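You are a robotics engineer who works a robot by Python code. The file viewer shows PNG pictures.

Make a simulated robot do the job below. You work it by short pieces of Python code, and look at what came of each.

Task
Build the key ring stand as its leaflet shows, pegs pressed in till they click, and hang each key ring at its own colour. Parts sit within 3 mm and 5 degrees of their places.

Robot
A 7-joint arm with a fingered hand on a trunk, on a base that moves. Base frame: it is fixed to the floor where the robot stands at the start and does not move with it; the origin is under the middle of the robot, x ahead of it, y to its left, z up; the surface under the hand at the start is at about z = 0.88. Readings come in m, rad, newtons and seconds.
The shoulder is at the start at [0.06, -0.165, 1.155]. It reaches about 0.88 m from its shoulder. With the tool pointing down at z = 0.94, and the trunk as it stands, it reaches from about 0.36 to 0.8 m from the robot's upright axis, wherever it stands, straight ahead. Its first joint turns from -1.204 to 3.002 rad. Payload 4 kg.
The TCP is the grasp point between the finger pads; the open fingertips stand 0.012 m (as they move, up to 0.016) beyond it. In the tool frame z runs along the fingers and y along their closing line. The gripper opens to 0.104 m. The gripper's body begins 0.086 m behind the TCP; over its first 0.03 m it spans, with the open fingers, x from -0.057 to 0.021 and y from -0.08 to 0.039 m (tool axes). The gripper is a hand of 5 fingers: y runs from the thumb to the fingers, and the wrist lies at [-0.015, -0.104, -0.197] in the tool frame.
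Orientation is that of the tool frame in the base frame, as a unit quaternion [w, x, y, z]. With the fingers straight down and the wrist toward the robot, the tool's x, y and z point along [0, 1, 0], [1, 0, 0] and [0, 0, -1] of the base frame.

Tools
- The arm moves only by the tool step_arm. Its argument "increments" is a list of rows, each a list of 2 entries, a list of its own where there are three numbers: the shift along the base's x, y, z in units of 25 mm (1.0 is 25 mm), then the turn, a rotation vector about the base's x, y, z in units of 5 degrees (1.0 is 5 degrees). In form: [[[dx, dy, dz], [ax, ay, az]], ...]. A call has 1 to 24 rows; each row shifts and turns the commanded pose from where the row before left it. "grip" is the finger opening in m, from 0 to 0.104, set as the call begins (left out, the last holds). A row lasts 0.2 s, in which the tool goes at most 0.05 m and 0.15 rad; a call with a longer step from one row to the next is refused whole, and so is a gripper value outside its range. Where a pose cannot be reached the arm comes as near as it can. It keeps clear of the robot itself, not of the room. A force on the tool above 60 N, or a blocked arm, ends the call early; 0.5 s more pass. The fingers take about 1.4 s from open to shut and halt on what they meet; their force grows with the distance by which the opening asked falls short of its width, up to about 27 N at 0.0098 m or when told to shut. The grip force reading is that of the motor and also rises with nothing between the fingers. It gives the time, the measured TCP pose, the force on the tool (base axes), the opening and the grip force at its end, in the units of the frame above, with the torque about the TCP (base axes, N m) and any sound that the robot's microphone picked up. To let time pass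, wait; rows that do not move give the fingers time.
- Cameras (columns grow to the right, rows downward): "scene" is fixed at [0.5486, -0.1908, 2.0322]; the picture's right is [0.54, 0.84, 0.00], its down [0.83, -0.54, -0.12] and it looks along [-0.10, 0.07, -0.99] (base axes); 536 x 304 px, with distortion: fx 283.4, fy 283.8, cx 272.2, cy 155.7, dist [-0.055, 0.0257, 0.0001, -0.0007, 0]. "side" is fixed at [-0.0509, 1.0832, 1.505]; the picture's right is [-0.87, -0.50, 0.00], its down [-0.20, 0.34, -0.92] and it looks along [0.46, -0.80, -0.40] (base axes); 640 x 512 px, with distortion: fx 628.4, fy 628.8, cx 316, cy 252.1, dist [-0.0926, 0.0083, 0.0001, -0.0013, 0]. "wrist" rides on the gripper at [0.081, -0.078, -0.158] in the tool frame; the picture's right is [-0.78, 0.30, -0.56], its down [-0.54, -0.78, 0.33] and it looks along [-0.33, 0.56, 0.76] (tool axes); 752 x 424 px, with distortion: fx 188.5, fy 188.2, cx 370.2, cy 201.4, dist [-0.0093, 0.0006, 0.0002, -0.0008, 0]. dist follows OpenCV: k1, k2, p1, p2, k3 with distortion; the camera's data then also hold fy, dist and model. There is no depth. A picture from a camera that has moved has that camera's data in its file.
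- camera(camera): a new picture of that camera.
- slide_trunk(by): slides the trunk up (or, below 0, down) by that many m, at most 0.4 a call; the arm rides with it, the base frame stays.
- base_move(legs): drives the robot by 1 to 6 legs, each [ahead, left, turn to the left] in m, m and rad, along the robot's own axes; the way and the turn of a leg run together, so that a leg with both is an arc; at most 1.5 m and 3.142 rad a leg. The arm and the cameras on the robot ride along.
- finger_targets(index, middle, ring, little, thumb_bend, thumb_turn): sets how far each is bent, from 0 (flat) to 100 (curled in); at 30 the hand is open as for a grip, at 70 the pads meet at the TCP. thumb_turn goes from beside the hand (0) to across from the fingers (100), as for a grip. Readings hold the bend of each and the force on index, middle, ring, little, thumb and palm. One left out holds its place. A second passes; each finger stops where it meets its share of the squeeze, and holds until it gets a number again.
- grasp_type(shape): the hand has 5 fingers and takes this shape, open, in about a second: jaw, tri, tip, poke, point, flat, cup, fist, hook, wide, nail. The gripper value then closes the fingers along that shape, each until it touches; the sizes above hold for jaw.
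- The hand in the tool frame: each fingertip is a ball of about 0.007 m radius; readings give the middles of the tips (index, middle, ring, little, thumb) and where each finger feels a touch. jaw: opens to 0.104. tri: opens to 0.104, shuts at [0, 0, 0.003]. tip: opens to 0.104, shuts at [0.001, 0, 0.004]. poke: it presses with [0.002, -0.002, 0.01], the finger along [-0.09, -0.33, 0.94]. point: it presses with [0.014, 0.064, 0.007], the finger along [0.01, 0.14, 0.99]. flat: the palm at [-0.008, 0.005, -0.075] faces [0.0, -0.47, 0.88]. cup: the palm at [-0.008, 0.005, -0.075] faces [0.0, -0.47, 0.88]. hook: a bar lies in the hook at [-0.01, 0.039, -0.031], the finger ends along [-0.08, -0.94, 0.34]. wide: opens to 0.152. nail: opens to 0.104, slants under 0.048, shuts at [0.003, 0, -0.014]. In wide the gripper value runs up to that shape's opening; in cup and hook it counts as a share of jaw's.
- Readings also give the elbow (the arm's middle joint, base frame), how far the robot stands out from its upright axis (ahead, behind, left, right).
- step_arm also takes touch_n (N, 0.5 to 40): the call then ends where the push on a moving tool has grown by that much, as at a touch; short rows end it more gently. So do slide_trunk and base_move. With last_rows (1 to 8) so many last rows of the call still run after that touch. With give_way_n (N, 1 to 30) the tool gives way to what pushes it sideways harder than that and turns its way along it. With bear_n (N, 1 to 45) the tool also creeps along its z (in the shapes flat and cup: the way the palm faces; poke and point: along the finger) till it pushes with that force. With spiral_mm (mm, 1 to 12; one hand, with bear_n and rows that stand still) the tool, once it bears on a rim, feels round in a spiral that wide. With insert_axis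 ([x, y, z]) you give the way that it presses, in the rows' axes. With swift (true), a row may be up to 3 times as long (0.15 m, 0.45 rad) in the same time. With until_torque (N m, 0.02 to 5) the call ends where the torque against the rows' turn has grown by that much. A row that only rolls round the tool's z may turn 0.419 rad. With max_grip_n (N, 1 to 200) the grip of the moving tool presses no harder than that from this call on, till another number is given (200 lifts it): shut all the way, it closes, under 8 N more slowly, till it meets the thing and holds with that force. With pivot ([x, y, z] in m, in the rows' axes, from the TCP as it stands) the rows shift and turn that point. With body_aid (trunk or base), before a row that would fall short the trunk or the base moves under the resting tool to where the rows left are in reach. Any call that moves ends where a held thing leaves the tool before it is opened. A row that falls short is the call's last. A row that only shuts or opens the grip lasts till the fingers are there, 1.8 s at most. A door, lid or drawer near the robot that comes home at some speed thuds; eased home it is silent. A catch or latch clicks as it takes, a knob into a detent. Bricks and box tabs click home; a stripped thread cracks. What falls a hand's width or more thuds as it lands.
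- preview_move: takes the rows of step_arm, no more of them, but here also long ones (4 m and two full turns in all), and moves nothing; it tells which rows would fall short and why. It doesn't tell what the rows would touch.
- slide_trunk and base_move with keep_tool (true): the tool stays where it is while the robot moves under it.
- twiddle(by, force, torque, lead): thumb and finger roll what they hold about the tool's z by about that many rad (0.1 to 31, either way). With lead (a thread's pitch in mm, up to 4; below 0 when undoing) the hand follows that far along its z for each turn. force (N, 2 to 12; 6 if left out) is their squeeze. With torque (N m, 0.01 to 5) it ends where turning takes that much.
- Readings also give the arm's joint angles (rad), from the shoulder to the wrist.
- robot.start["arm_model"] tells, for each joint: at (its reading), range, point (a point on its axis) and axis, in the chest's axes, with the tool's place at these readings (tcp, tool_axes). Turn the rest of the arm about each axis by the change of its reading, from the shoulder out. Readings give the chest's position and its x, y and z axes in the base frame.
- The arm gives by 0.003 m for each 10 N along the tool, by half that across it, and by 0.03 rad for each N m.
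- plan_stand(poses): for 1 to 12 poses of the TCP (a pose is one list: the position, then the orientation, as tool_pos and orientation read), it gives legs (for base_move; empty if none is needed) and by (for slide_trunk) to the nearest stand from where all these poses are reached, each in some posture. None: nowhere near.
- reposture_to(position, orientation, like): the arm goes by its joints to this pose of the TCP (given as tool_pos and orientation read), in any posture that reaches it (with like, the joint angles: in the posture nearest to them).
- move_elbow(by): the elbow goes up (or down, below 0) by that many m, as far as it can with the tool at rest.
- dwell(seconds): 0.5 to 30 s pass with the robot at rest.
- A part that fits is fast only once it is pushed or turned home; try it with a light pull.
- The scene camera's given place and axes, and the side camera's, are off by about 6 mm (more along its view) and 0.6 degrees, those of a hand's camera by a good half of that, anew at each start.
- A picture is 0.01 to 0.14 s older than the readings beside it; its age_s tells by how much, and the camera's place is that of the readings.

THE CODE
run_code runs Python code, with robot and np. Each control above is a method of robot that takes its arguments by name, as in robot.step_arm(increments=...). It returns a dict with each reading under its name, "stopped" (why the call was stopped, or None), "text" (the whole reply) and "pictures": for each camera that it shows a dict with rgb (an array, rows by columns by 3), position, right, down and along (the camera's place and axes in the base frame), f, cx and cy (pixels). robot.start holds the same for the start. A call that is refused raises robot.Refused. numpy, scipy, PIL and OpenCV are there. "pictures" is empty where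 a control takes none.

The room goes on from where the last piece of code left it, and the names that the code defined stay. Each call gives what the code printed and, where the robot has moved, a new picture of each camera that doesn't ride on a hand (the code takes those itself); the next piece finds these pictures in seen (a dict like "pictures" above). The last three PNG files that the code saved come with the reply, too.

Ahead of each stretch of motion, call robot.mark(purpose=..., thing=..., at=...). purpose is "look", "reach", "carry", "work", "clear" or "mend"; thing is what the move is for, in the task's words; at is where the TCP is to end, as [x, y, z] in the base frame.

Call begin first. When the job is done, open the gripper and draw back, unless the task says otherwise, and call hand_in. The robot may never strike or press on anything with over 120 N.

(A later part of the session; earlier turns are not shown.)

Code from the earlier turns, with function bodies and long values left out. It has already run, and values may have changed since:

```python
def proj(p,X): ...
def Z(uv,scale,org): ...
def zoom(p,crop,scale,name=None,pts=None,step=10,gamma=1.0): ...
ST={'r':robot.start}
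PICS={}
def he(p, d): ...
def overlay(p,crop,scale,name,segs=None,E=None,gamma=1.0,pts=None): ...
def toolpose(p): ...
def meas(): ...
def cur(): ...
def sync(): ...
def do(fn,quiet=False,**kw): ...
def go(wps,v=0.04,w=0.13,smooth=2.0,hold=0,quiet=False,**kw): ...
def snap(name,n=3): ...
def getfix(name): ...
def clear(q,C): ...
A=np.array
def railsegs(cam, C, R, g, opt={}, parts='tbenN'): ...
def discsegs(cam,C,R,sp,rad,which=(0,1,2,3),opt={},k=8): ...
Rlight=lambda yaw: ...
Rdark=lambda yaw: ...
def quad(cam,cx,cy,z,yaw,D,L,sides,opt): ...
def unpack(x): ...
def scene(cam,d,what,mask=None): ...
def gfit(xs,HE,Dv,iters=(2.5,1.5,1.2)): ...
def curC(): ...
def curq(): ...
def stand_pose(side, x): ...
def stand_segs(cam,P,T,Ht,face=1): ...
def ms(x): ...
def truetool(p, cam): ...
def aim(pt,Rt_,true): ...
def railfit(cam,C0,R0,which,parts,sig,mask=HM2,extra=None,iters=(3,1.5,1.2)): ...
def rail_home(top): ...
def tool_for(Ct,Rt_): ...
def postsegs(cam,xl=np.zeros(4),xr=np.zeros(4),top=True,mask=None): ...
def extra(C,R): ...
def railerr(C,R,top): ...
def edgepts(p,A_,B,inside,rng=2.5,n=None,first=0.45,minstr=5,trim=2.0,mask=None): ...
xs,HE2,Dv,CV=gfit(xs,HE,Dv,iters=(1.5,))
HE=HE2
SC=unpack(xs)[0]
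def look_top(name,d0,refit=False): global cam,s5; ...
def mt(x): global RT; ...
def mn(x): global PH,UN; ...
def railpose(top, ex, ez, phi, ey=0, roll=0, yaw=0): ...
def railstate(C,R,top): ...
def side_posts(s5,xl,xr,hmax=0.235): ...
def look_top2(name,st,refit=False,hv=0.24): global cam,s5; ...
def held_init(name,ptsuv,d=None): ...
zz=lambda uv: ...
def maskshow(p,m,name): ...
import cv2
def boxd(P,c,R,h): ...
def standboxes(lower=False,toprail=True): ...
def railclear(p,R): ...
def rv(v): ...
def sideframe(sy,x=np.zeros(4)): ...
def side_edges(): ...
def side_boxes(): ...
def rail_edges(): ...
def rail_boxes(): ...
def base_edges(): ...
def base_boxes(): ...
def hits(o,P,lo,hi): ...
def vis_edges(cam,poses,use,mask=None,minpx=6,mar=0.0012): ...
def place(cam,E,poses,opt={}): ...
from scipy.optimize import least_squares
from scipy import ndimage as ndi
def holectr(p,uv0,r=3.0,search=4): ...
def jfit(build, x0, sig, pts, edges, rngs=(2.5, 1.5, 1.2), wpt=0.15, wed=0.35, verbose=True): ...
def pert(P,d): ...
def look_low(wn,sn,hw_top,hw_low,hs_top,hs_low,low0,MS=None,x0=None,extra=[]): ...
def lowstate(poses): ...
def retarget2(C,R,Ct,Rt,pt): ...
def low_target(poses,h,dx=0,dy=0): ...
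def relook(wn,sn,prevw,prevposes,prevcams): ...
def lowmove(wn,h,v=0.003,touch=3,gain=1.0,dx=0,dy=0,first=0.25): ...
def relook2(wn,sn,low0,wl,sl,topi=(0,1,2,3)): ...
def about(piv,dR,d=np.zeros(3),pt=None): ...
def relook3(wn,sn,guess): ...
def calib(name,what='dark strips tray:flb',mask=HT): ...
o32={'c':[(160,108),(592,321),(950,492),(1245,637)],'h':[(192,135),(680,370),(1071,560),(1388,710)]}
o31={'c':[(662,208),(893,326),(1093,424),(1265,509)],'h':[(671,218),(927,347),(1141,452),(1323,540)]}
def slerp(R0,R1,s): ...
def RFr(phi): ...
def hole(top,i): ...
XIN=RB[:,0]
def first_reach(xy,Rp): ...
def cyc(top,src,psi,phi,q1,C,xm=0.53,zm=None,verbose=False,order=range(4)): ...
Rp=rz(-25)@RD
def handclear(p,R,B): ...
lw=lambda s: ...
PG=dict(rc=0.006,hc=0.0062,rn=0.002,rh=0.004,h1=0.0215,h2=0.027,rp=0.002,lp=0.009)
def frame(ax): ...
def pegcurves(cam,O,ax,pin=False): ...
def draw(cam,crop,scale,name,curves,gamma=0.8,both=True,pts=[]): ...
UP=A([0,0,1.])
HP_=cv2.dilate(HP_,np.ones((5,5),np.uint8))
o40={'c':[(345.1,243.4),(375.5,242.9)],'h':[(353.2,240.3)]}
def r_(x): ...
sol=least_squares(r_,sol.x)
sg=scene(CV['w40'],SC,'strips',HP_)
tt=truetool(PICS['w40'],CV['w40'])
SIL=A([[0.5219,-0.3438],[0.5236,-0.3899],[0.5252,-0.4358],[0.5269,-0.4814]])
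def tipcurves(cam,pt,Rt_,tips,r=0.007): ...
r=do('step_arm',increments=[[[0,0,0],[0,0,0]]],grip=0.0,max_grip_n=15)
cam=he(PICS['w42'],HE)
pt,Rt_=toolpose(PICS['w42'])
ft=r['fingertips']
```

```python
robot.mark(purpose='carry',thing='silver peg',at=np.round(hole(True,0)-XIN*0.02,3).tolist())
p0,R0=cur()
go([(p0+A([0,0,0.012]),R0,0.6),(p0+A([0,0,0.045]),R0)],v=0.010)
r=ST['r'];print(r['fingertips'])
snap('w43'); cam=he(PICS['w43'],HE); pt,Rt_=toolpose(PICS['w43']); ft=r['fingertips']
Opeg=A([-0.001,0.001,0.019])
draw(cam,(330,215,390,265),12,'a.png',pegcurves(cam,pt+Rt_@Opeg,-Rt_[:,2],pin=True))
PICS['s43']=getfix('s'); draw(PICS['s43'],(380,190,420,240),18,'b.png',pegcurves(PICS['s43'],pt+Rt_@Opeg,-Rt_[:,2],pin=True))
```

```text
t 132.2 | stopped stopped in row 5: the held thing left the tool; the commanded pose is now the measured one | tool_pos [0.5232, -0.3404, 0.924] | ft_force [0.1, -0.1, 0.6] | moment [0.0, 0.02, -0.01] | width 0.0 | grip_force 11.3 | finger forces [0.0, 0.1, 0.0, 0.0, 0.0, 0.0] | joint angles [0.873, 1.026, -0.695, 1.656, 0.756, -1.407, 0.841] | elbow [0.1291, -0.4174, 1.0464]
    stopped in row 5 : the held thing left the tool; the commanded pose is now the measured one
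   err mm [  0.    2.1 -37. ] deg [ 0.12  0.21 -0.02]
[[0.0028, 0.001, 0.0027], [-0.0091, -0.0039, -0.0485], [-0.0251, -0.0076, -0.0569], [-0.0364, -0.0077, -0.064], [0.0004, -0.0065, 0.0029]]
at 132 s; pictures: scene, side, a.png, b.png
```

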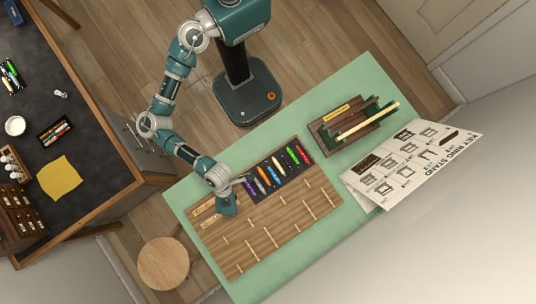

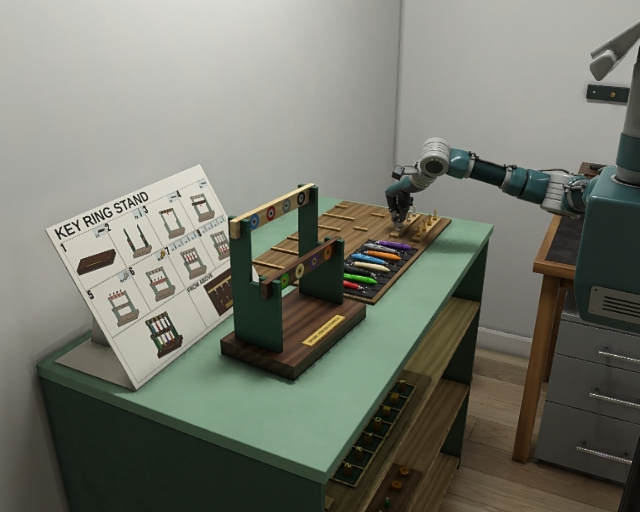

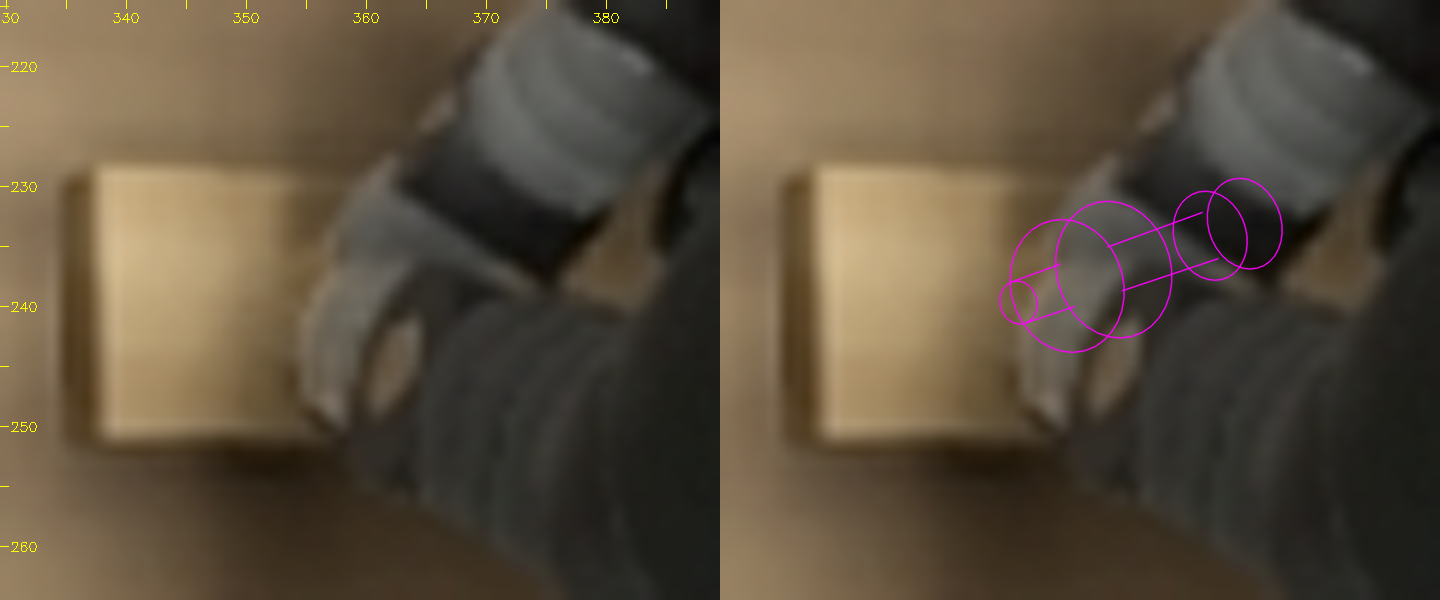

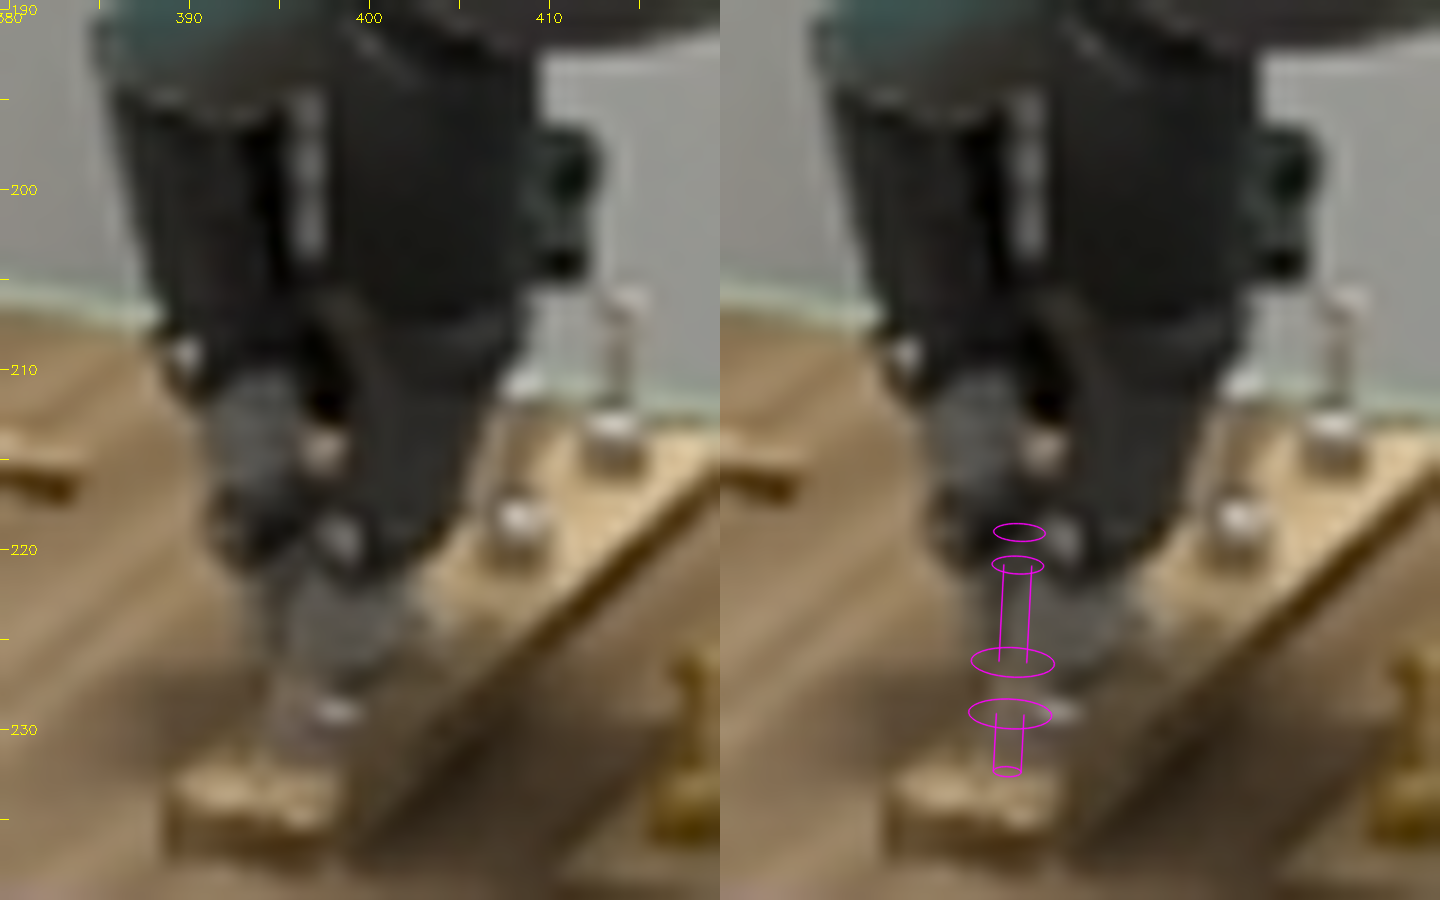

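```python
sync(); print(cur(),meas())
s=PICS['s43']; c=getfix('c'); PICS['c43']=c
draw(s,(383,205,420,242),19,'a.png',sum([pegcurves(s,A([*SIL[i],0.9001]),UP) for i in range(4)],[]),gamma=0.55)
draw(c,(190,185,250,240),12,'b.png',sum([pegcurves(c,A([*SIL[i],0.9001]),UP) for i in range(4)],[]),gamma=0.7)
zoom(PICS['w43'],(260,150,520,380),5,'c.png',gamma=0.55)
```

```text
(array([ 0.5219, -0.3413,  0.9265]), array([[ 0.4229,  0.9061, -0.0037],
       [ 0.9062, -0.4229,  0.002 ],
       [ 0.0003, -0.0042, -1.    ]])) (array([ 0.5219, -0.3413,  0.9265]), array([[ 0.4229,  0.9061, -0.0037],
       [ 0.9062, -0.4229,  0.002 ],
       [ 0.0003, -0.0042, -1.    ]]))
at 132 s; pictures: a.png, b.png, c.png
```

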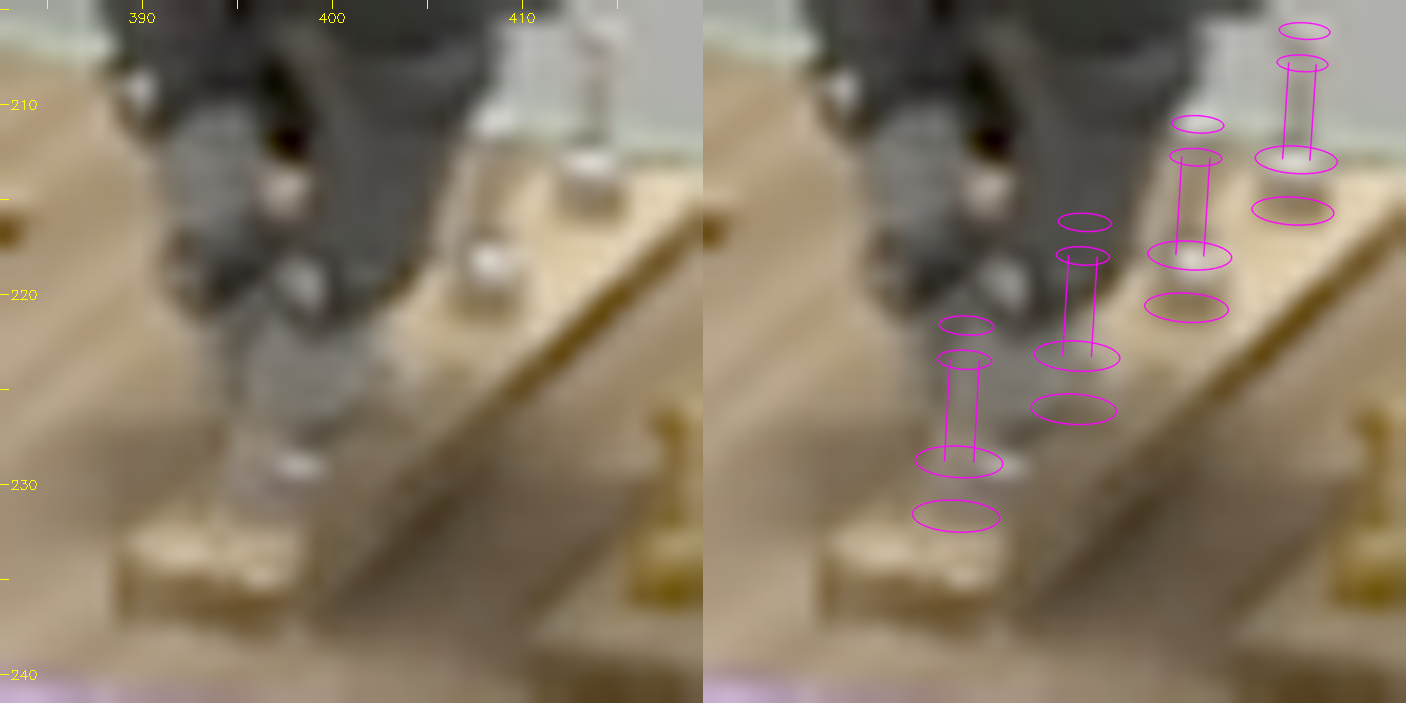

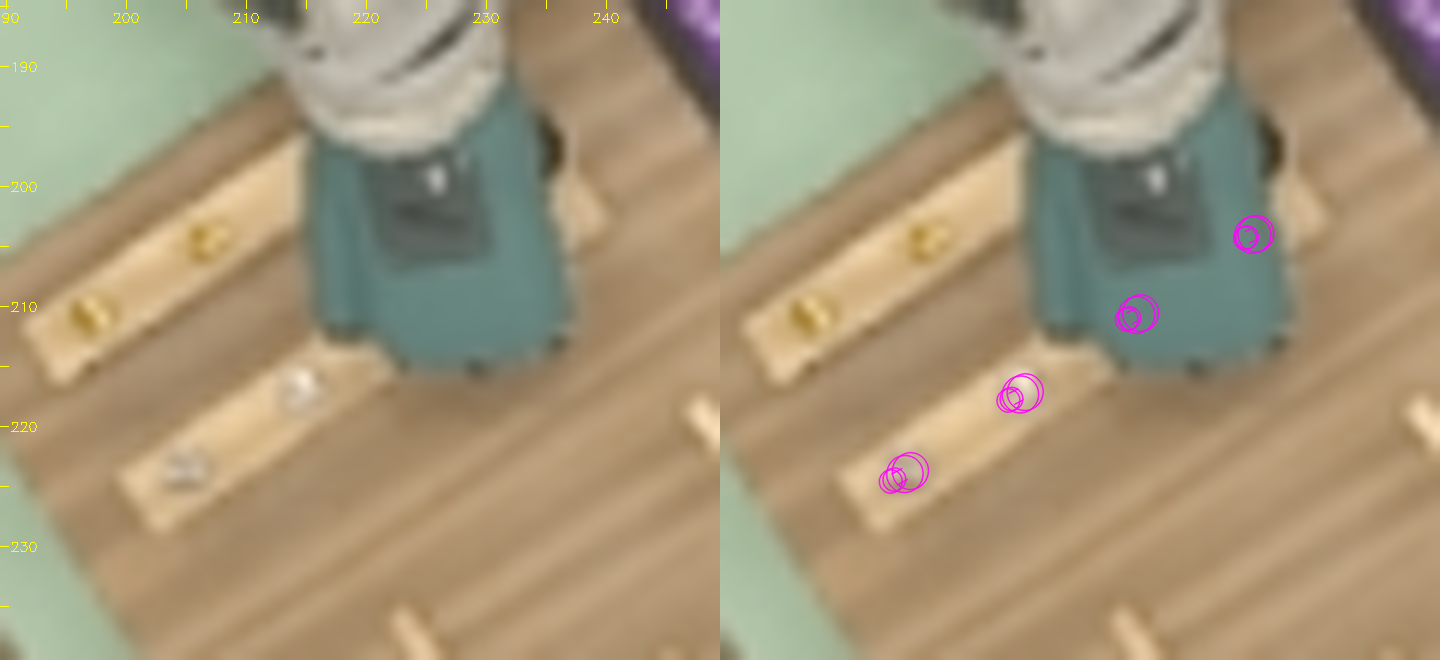

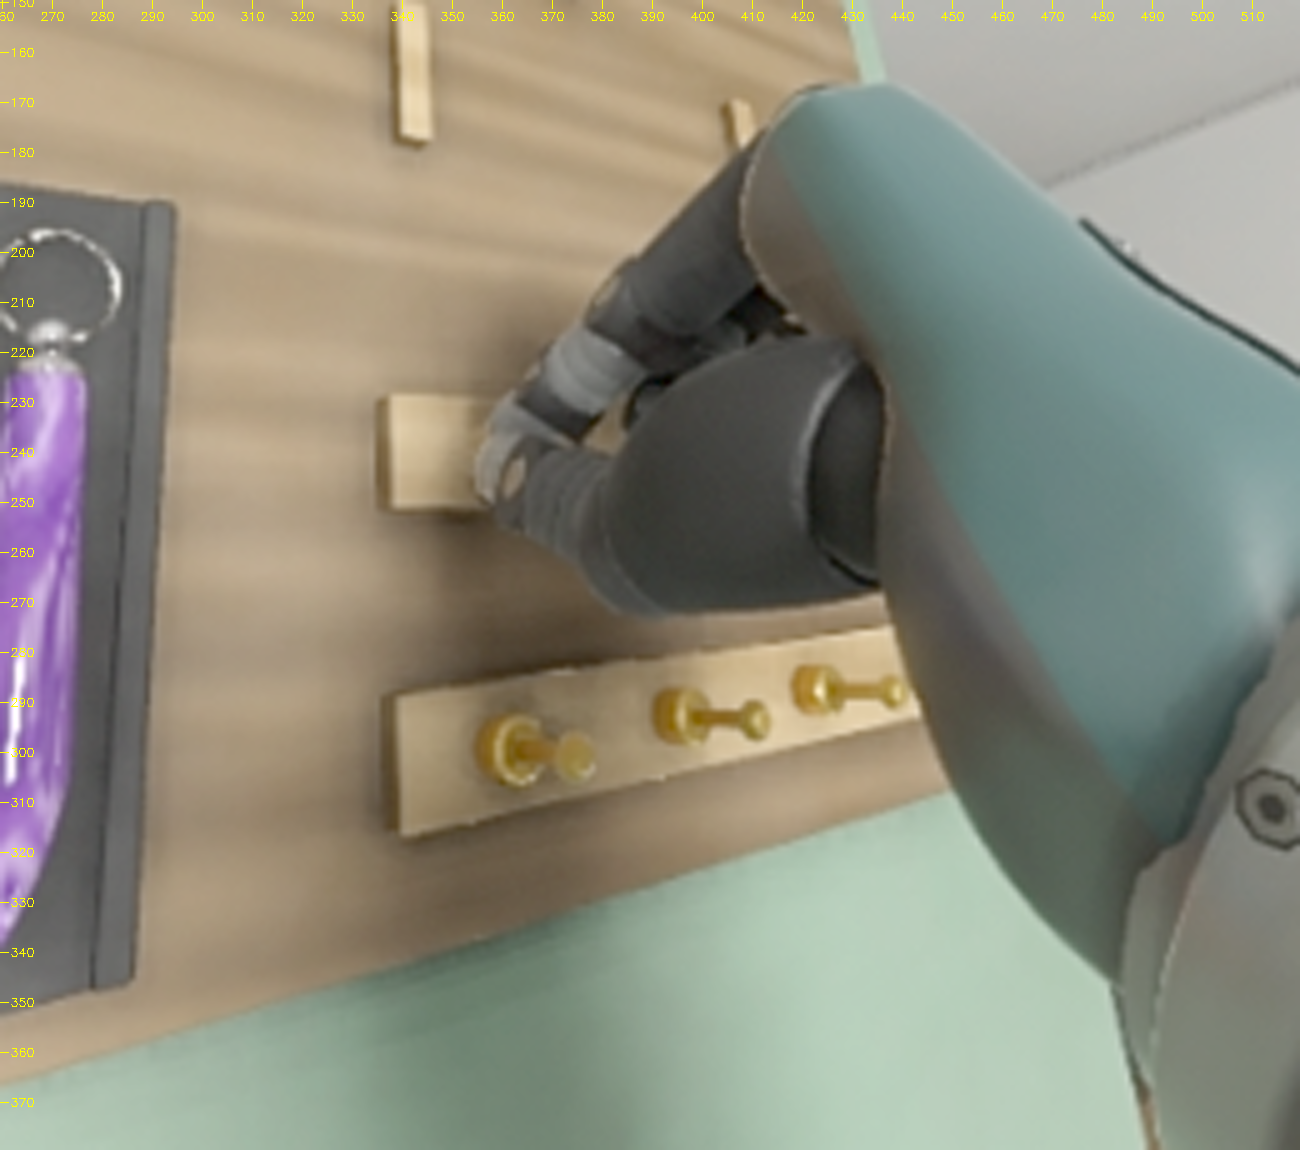

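```python
robot.mark(purpose='mend',thing='silver peg',at=[0.522,-0.344,0.917])
r=do('step_arm',increments=[[[0,0,0],[0,0,0]]],grip=0.024)
print(r['fingertips'])
snap('w44'); cam=he(PICS['w44'],HE); pt,Rt_=toolpose(PICS['w44']); ft=r['fingertips']
draw(cam,(330,200,395,275),11,'a.png',pegcurves(cam,A([*SIL[0],0.9001]),UP)+tipcurves(cam,pt,Rt_,[ft[0],ft[4]]))
PICS['s44']=s=getfix('s'); draw(s,(383,205,420,242),19,'b.png',sum([pegcurves(s,A([*SIL[i],0.9001]),UP) for i in range(4)],[]),gamma=0.55)
```

```text
t 133.4 | stopped None | tool_pos [0.5232, -0.3403, 0.9245] | ft_force [0.7, 0.5, 0.4] | moment [0.0, 0.02, -0.01] | width 0.0224 | grip_force 0.0 | finger forces [0.1, 0.0, 0.0, 0.1, 0.1, 0.0] | joint angles [0.873, 1.026, -0.695, 1.656, 0.756, -1.408, 0.841] | elbow [0.1291, -0.4174, 1.0464]
    mean force : [-0.06, -0.08, 0.0]
[[-0.0003, 0.0187, 0.0034], [-0.0087, -0.0033, -0.0469], [-0.0245, -0.0072, -0.0543], [-0.0361, -0.0078, -0.0625], [0.0006, -0.02, 0.003]]
at 133 s; pictures: scene, side, a.png, b.png
```

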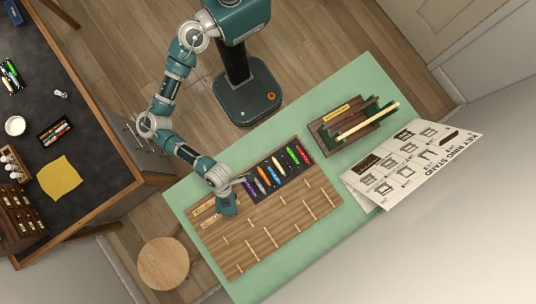

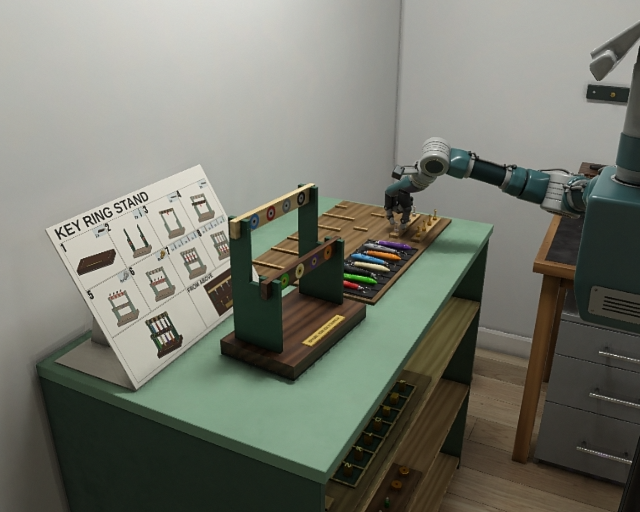

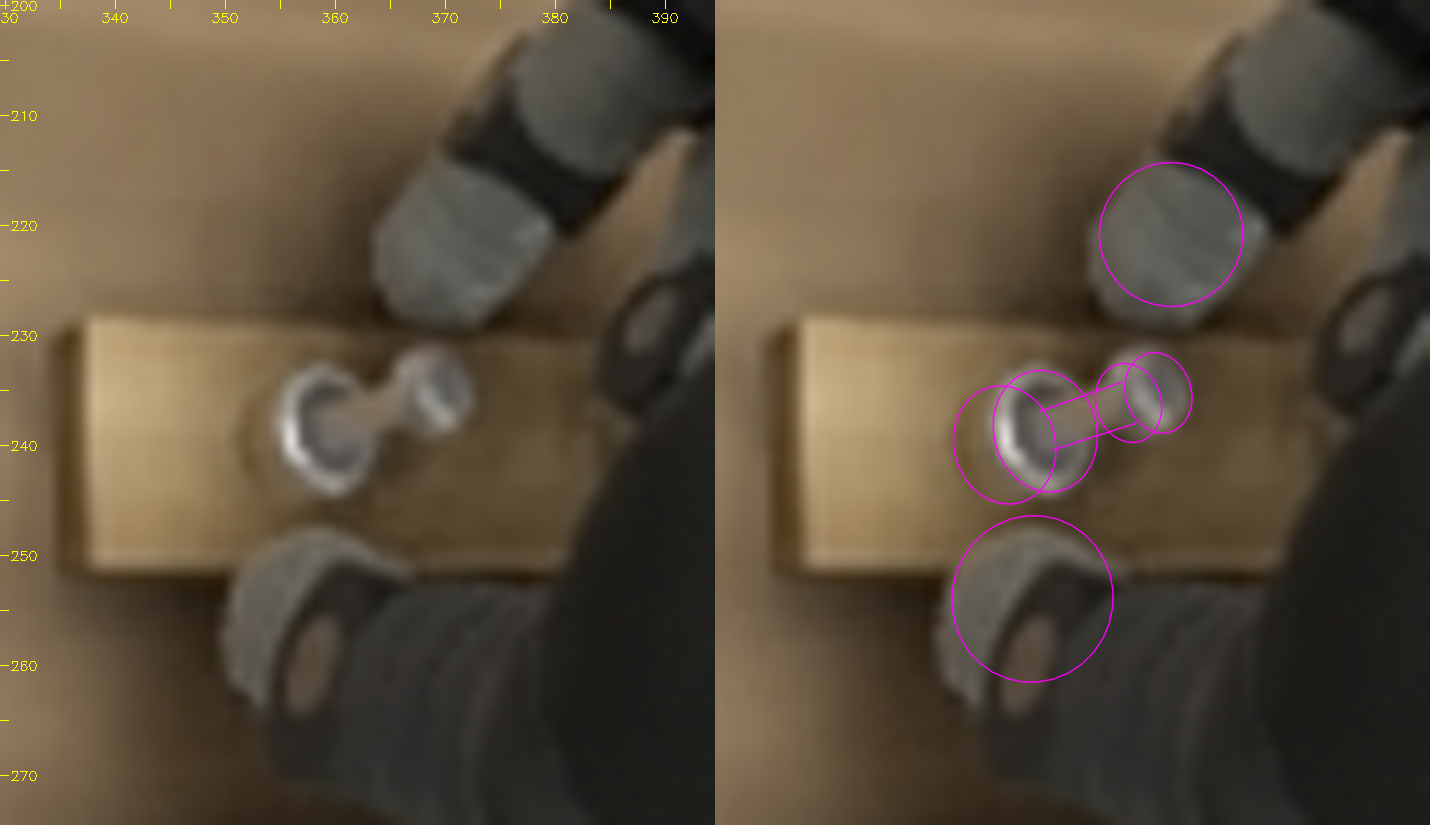

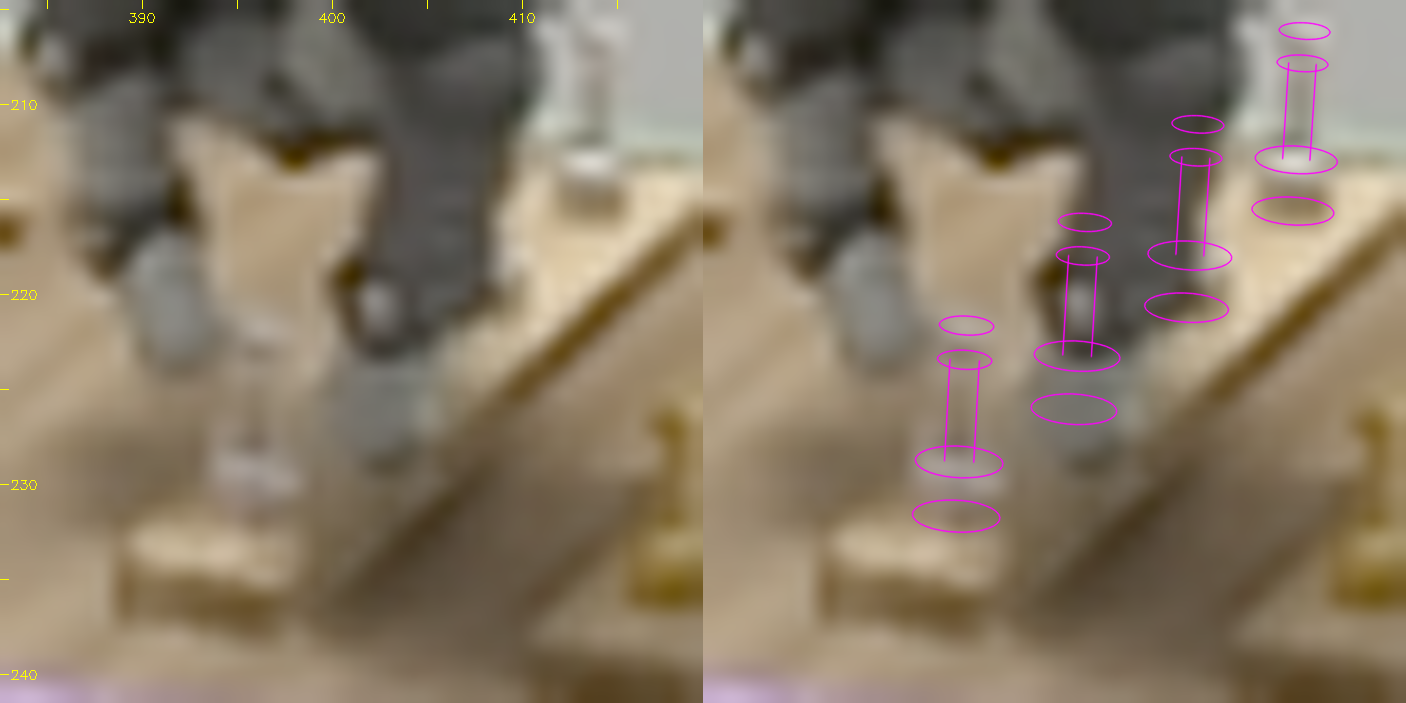

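```python
def ringctr(p,uv0,ax_px=None):
    pass
def pegfit(name,xy0,zc=0.9081,show=None,cam=None):
    # collar-top rim (bright ellipse) -> centre, by best ring response
    cam=cam or he(PICS[name],HE); g=cam['rgb'].astype(float); 
    b=(g[...,2]/np.maximum(g[...,0],1))  # silver is bluer than wood
    t=np.linspace(0,2*np.pi,48,endpoint=False); cs=np.c_[np.cos(t),np.sin(t),0*t]
    def sc(xy):
        c=A([*xy,zc]); f=lambda r:ndi.map_coordinates(g[...,2],proj(cam,c+cs*r)[:,::-1].T,order=3)
        return -(f(0.0051)-f(0.0072)).mean()
    from scipy.optimize import minimize
    best=min(((sc(A(xy0)+[i*0.001,j*0.001]),i,j) for i in range(-4,5) for j in range(-4,5)))
    x0=A(xy0)+A(best[1:])*0.001
    s_=minimize(sc,x0,method='Nelder-Mead',options=dict(xatol=2e-5,fatol=0.01,initial_simplex=[x0,x0+[0.0005,0],x0+[0,0.0005]]))
    pt,Rt_=toolpose(PICS[name]); P=A([*s_.x,zc]); l=Rt_.T@(P-pt)
    print(name,'peg',np.round(P,4),'in tool mm',np.round(l*1000,2),'score',round(-s_.fun,1),'px',np.round(proj(cam,P),2))
    if show: draw(cam,(330,205,395,270),11,show,pegcurves(cam,A([*s_.x,zc-PG['hc']]),UP))
    return P,l
P41,l41=pegfit('w41',SIL[0],show='a.png'); P44,l44=pegfit('w44',SIL[0]); pegfit('w40',SIL[0])
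LT=l41+A([0.0018,-0.0008,0.0012]); print(LT)
p0,R0=cur(); d=R0@(l44-LT); print(d)
go([(p0+d,Rp)],v=0.003,hold=1)
snap('w45'); P45,l45=pegfit('w45',SIL[0],show='b.png'); print((l45-LT)*1000)
```

```text
w41 peg [ 0.5212 -0.3434  0.9081] in tool mm [-1.84  0.32  9.81] score 54.2 px [363.41 237.66]
w44 peg [ 0.5222 -0.3438  0.9081] in tool mm [-2.13  1.44 18.8 ] score 57.6 px [359.55 238.37]
w40 peg [ 0.5218 -0.3423  0.9081] in tool mm [-1.46  0.95 50.62] score 53.9 px [345.43 243.15]
[-0.     -0.0005  0.011 ]
[ 0.0008 -0.0027 -0.0078]
t 135.4 | stopped None | tool_pos [0.5247, -0.3428, 0.9163] | ft_force [0.3, 0.1, 0.7] | moment [-0.03, -0.04, -0.01] | width 0.0228 | grip_force 0.0 | finger forces [0.1, 0.0, 0.0, 0.0, 0.0, 0.0] | joint angles [0.859, 1.026, -0.695, 1.644, 0.75, -1.388, 0.84] | elbow [0.1278, -0.4191, 1.0468]
   err mm [-0.  -0.2 -0. ] deg [ 0.15  0.16 -0.1 ]
w45 peg [ 0.5222 -0.344   0.9081] in tool mm [-0.14 -0.52 10.53] score 51.4 px [361.51 237.71]
[-0.0997 -0.0351 -0.489 ]
at 135 s; pictures: scene, side, a.png, b.png
```

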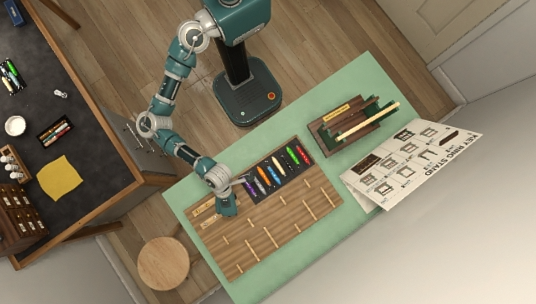

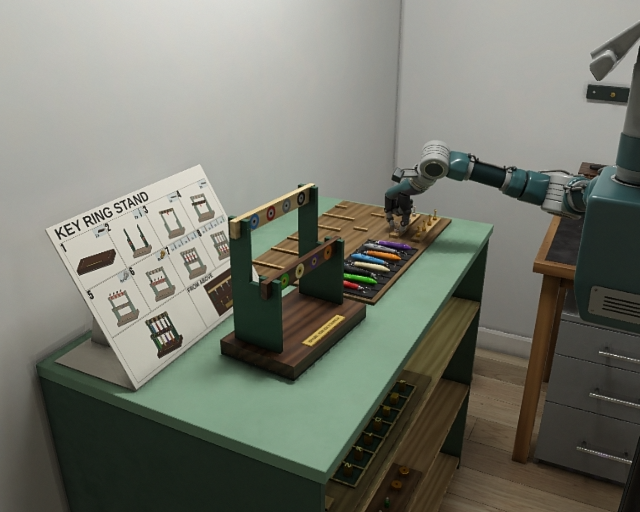

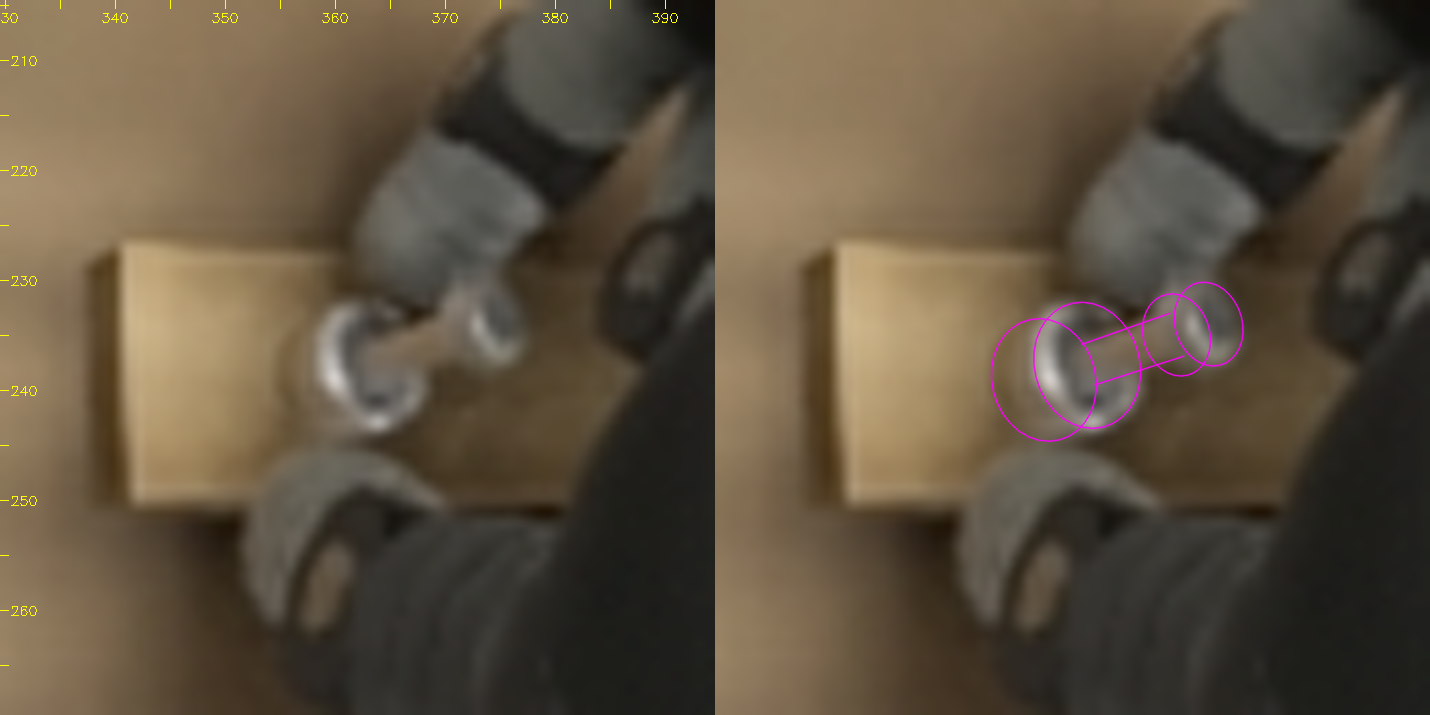

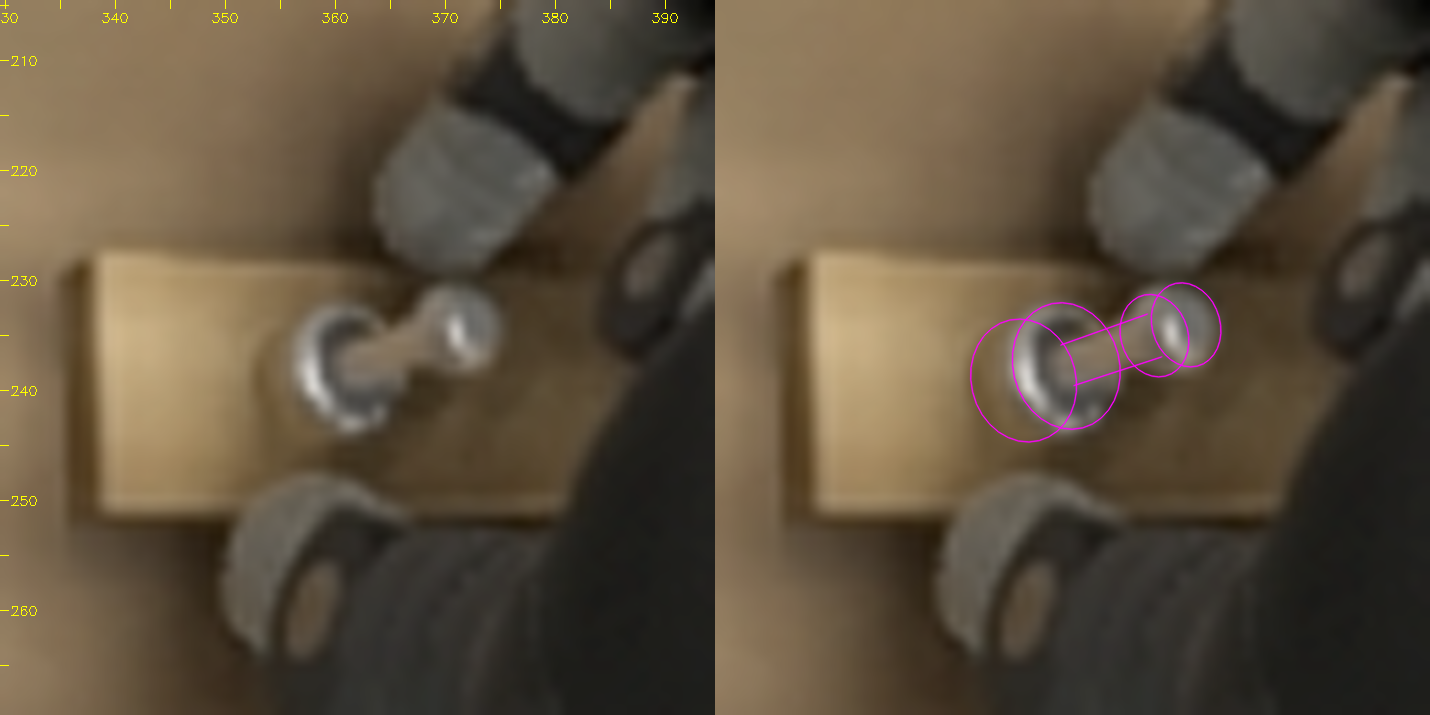

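```python
r=do('step_arm',increments=[[[0,0,0],[0,0,0]]]*2,grip=0.0,max_grip_n=15)
print(r['fingertips'],r['bend'])
snap('w46'); cam=he(PICS['w46'],HE); pt,Rt_=toolpose(PICS['w46']); ft=r['fingertips']
draw(cam,(330,205,395,270),11,'a.png',pegcurves(cam,P45-A([0,0,PG['hc']]),UP)+tipcurves(cam,pt,Rt_,[ft[0],ft[4]]),gamma=0.65)
```

```text
t 137.6 | stopped None | tool_pos [0.5249, -0.3427, 0.9168] | ft_force [0.5, 0.8, 0.5] | moment [0.01, 0.0, 0.01] | width 0.0002 | grip_force 7.0 | finger forces [6.3, 0.0, 0.0, 0.0, 5.5, 0.0] | joint angles [0.859, 1.026, -0.695, 1.646, 0.749, -1.388, 0.84] | elbow [0.1278, -0.4191, 1.0468]
    mean force : [0.38, 0.11, 0.31]
    touch : [[0.0, 0.0035, 0.0046], None, None, None, [-0.0008, -0.001, 0.0025]]
[[0.0005, 0.0075, 0.0041], [-0.0087, -0.0039, -0.0547], [-0.0245, -0.0068, -0.0618], [-0.0356, -0.0073, -0.0671], [0.0002, -0.0067, 0.0036]] [68.0, 98.0, 100.0, 100.0, 70.0, 100.0]
at 138 s; pictures: scene, side, a.png
```

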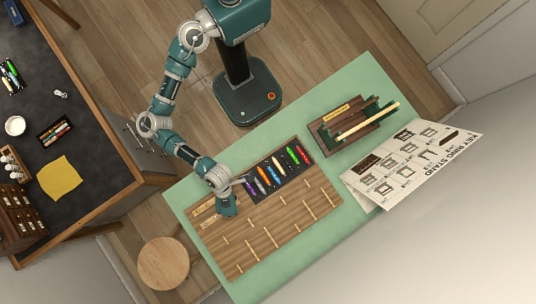

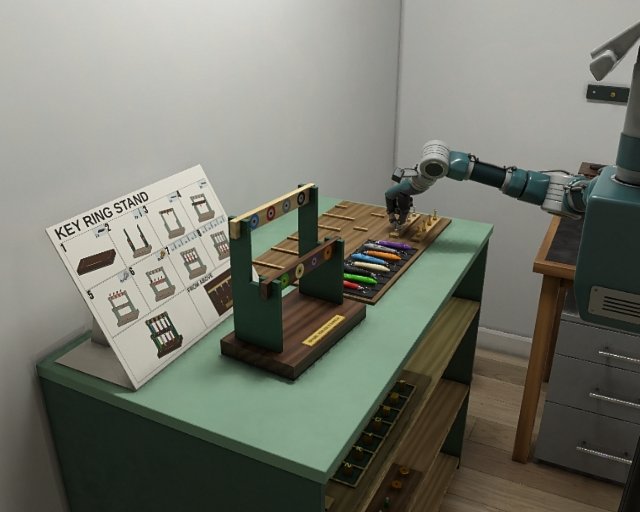

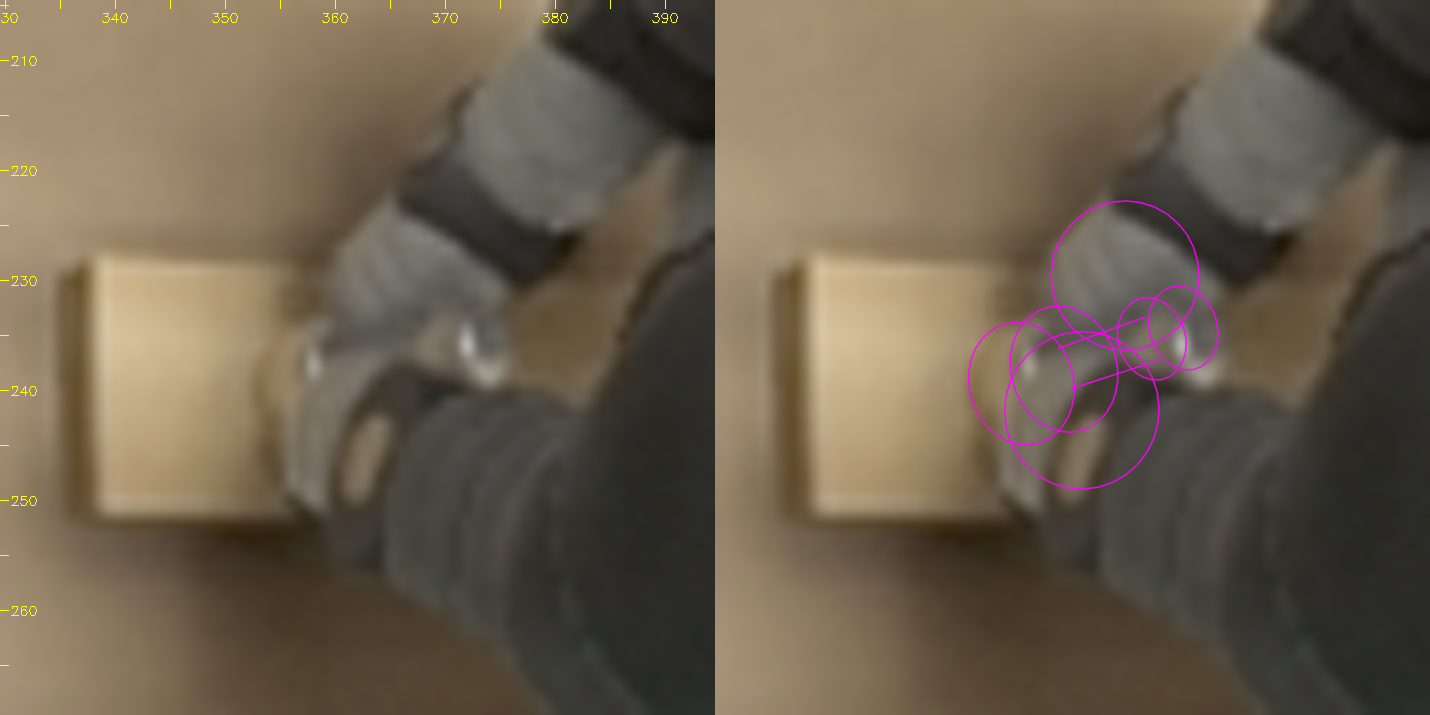

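```python
robot.mark(purpose='carry',thing='silver peg',at=np.round(hole(True,0)-XIN*0.02,3).tolist())
p0,R0=cur()
go([(p0+A([0,0,0.012]),R0,0.5),(p0+A([0,0,0.04]),R0)],v=0.008)
r=ST['r'];print(r['fingertips'])
snap('w47'); cam=he(PICS['w47'],HE); pt,Rt_=toolpose(PICS['w47']); ft=r['fingertips']
Opeg=l45+A([0,0,PG['hc']])
draw(cam,(335,220,385,260),14,'a.png',pegcurves(cam,pt+Rt_@Opeg,-Rt_[:,2],pin=True),gamma=0.65)
PICS['s47']=getfix('s'); draw(PICS['s47'],(380,195,420,240),18,'b.png',pegcurves(PICS['s47'],pt+Rt_@Opeg,-Rt_[:,2],pin=True),gamma=0.65)
```

```text
t 139.8 | stopped None | tool_pos [0.5249, -0.344, 0.9571] | ft_force [-0.1, -0.1, -0.4] | moment [-0.03, 0.01, 0.01] | width 0.003 | grip_force 7.2 | finger forces [5.9, 0.1, 0.0, 0.1, 5.7, 0.1] | joint angles [0.935, 1.021, -0.672, 1.649, 0.782, -1.475, 0.805] | elbow [0.1413, -0.4176, 1.0568]
    touch : [[0.0005, 0.0037, 0.0035], None, None, None, [-0.0006, -0.0017, 0.0029]]
   err mm [0.4 0.6 2.7] deg [ 0.13  0.2  -0.13]
[[0.0019, 0.0068, 0.0036], [-0.0087, -0.0031, -0.0577], [-0.0255, -0.0046, -0.066], [-0.0374, -0.0052, -0.0706], [0.0018, -0.0079, 0.0026]]
at 140 s; pictures: scene, side, a.png, b.png
```

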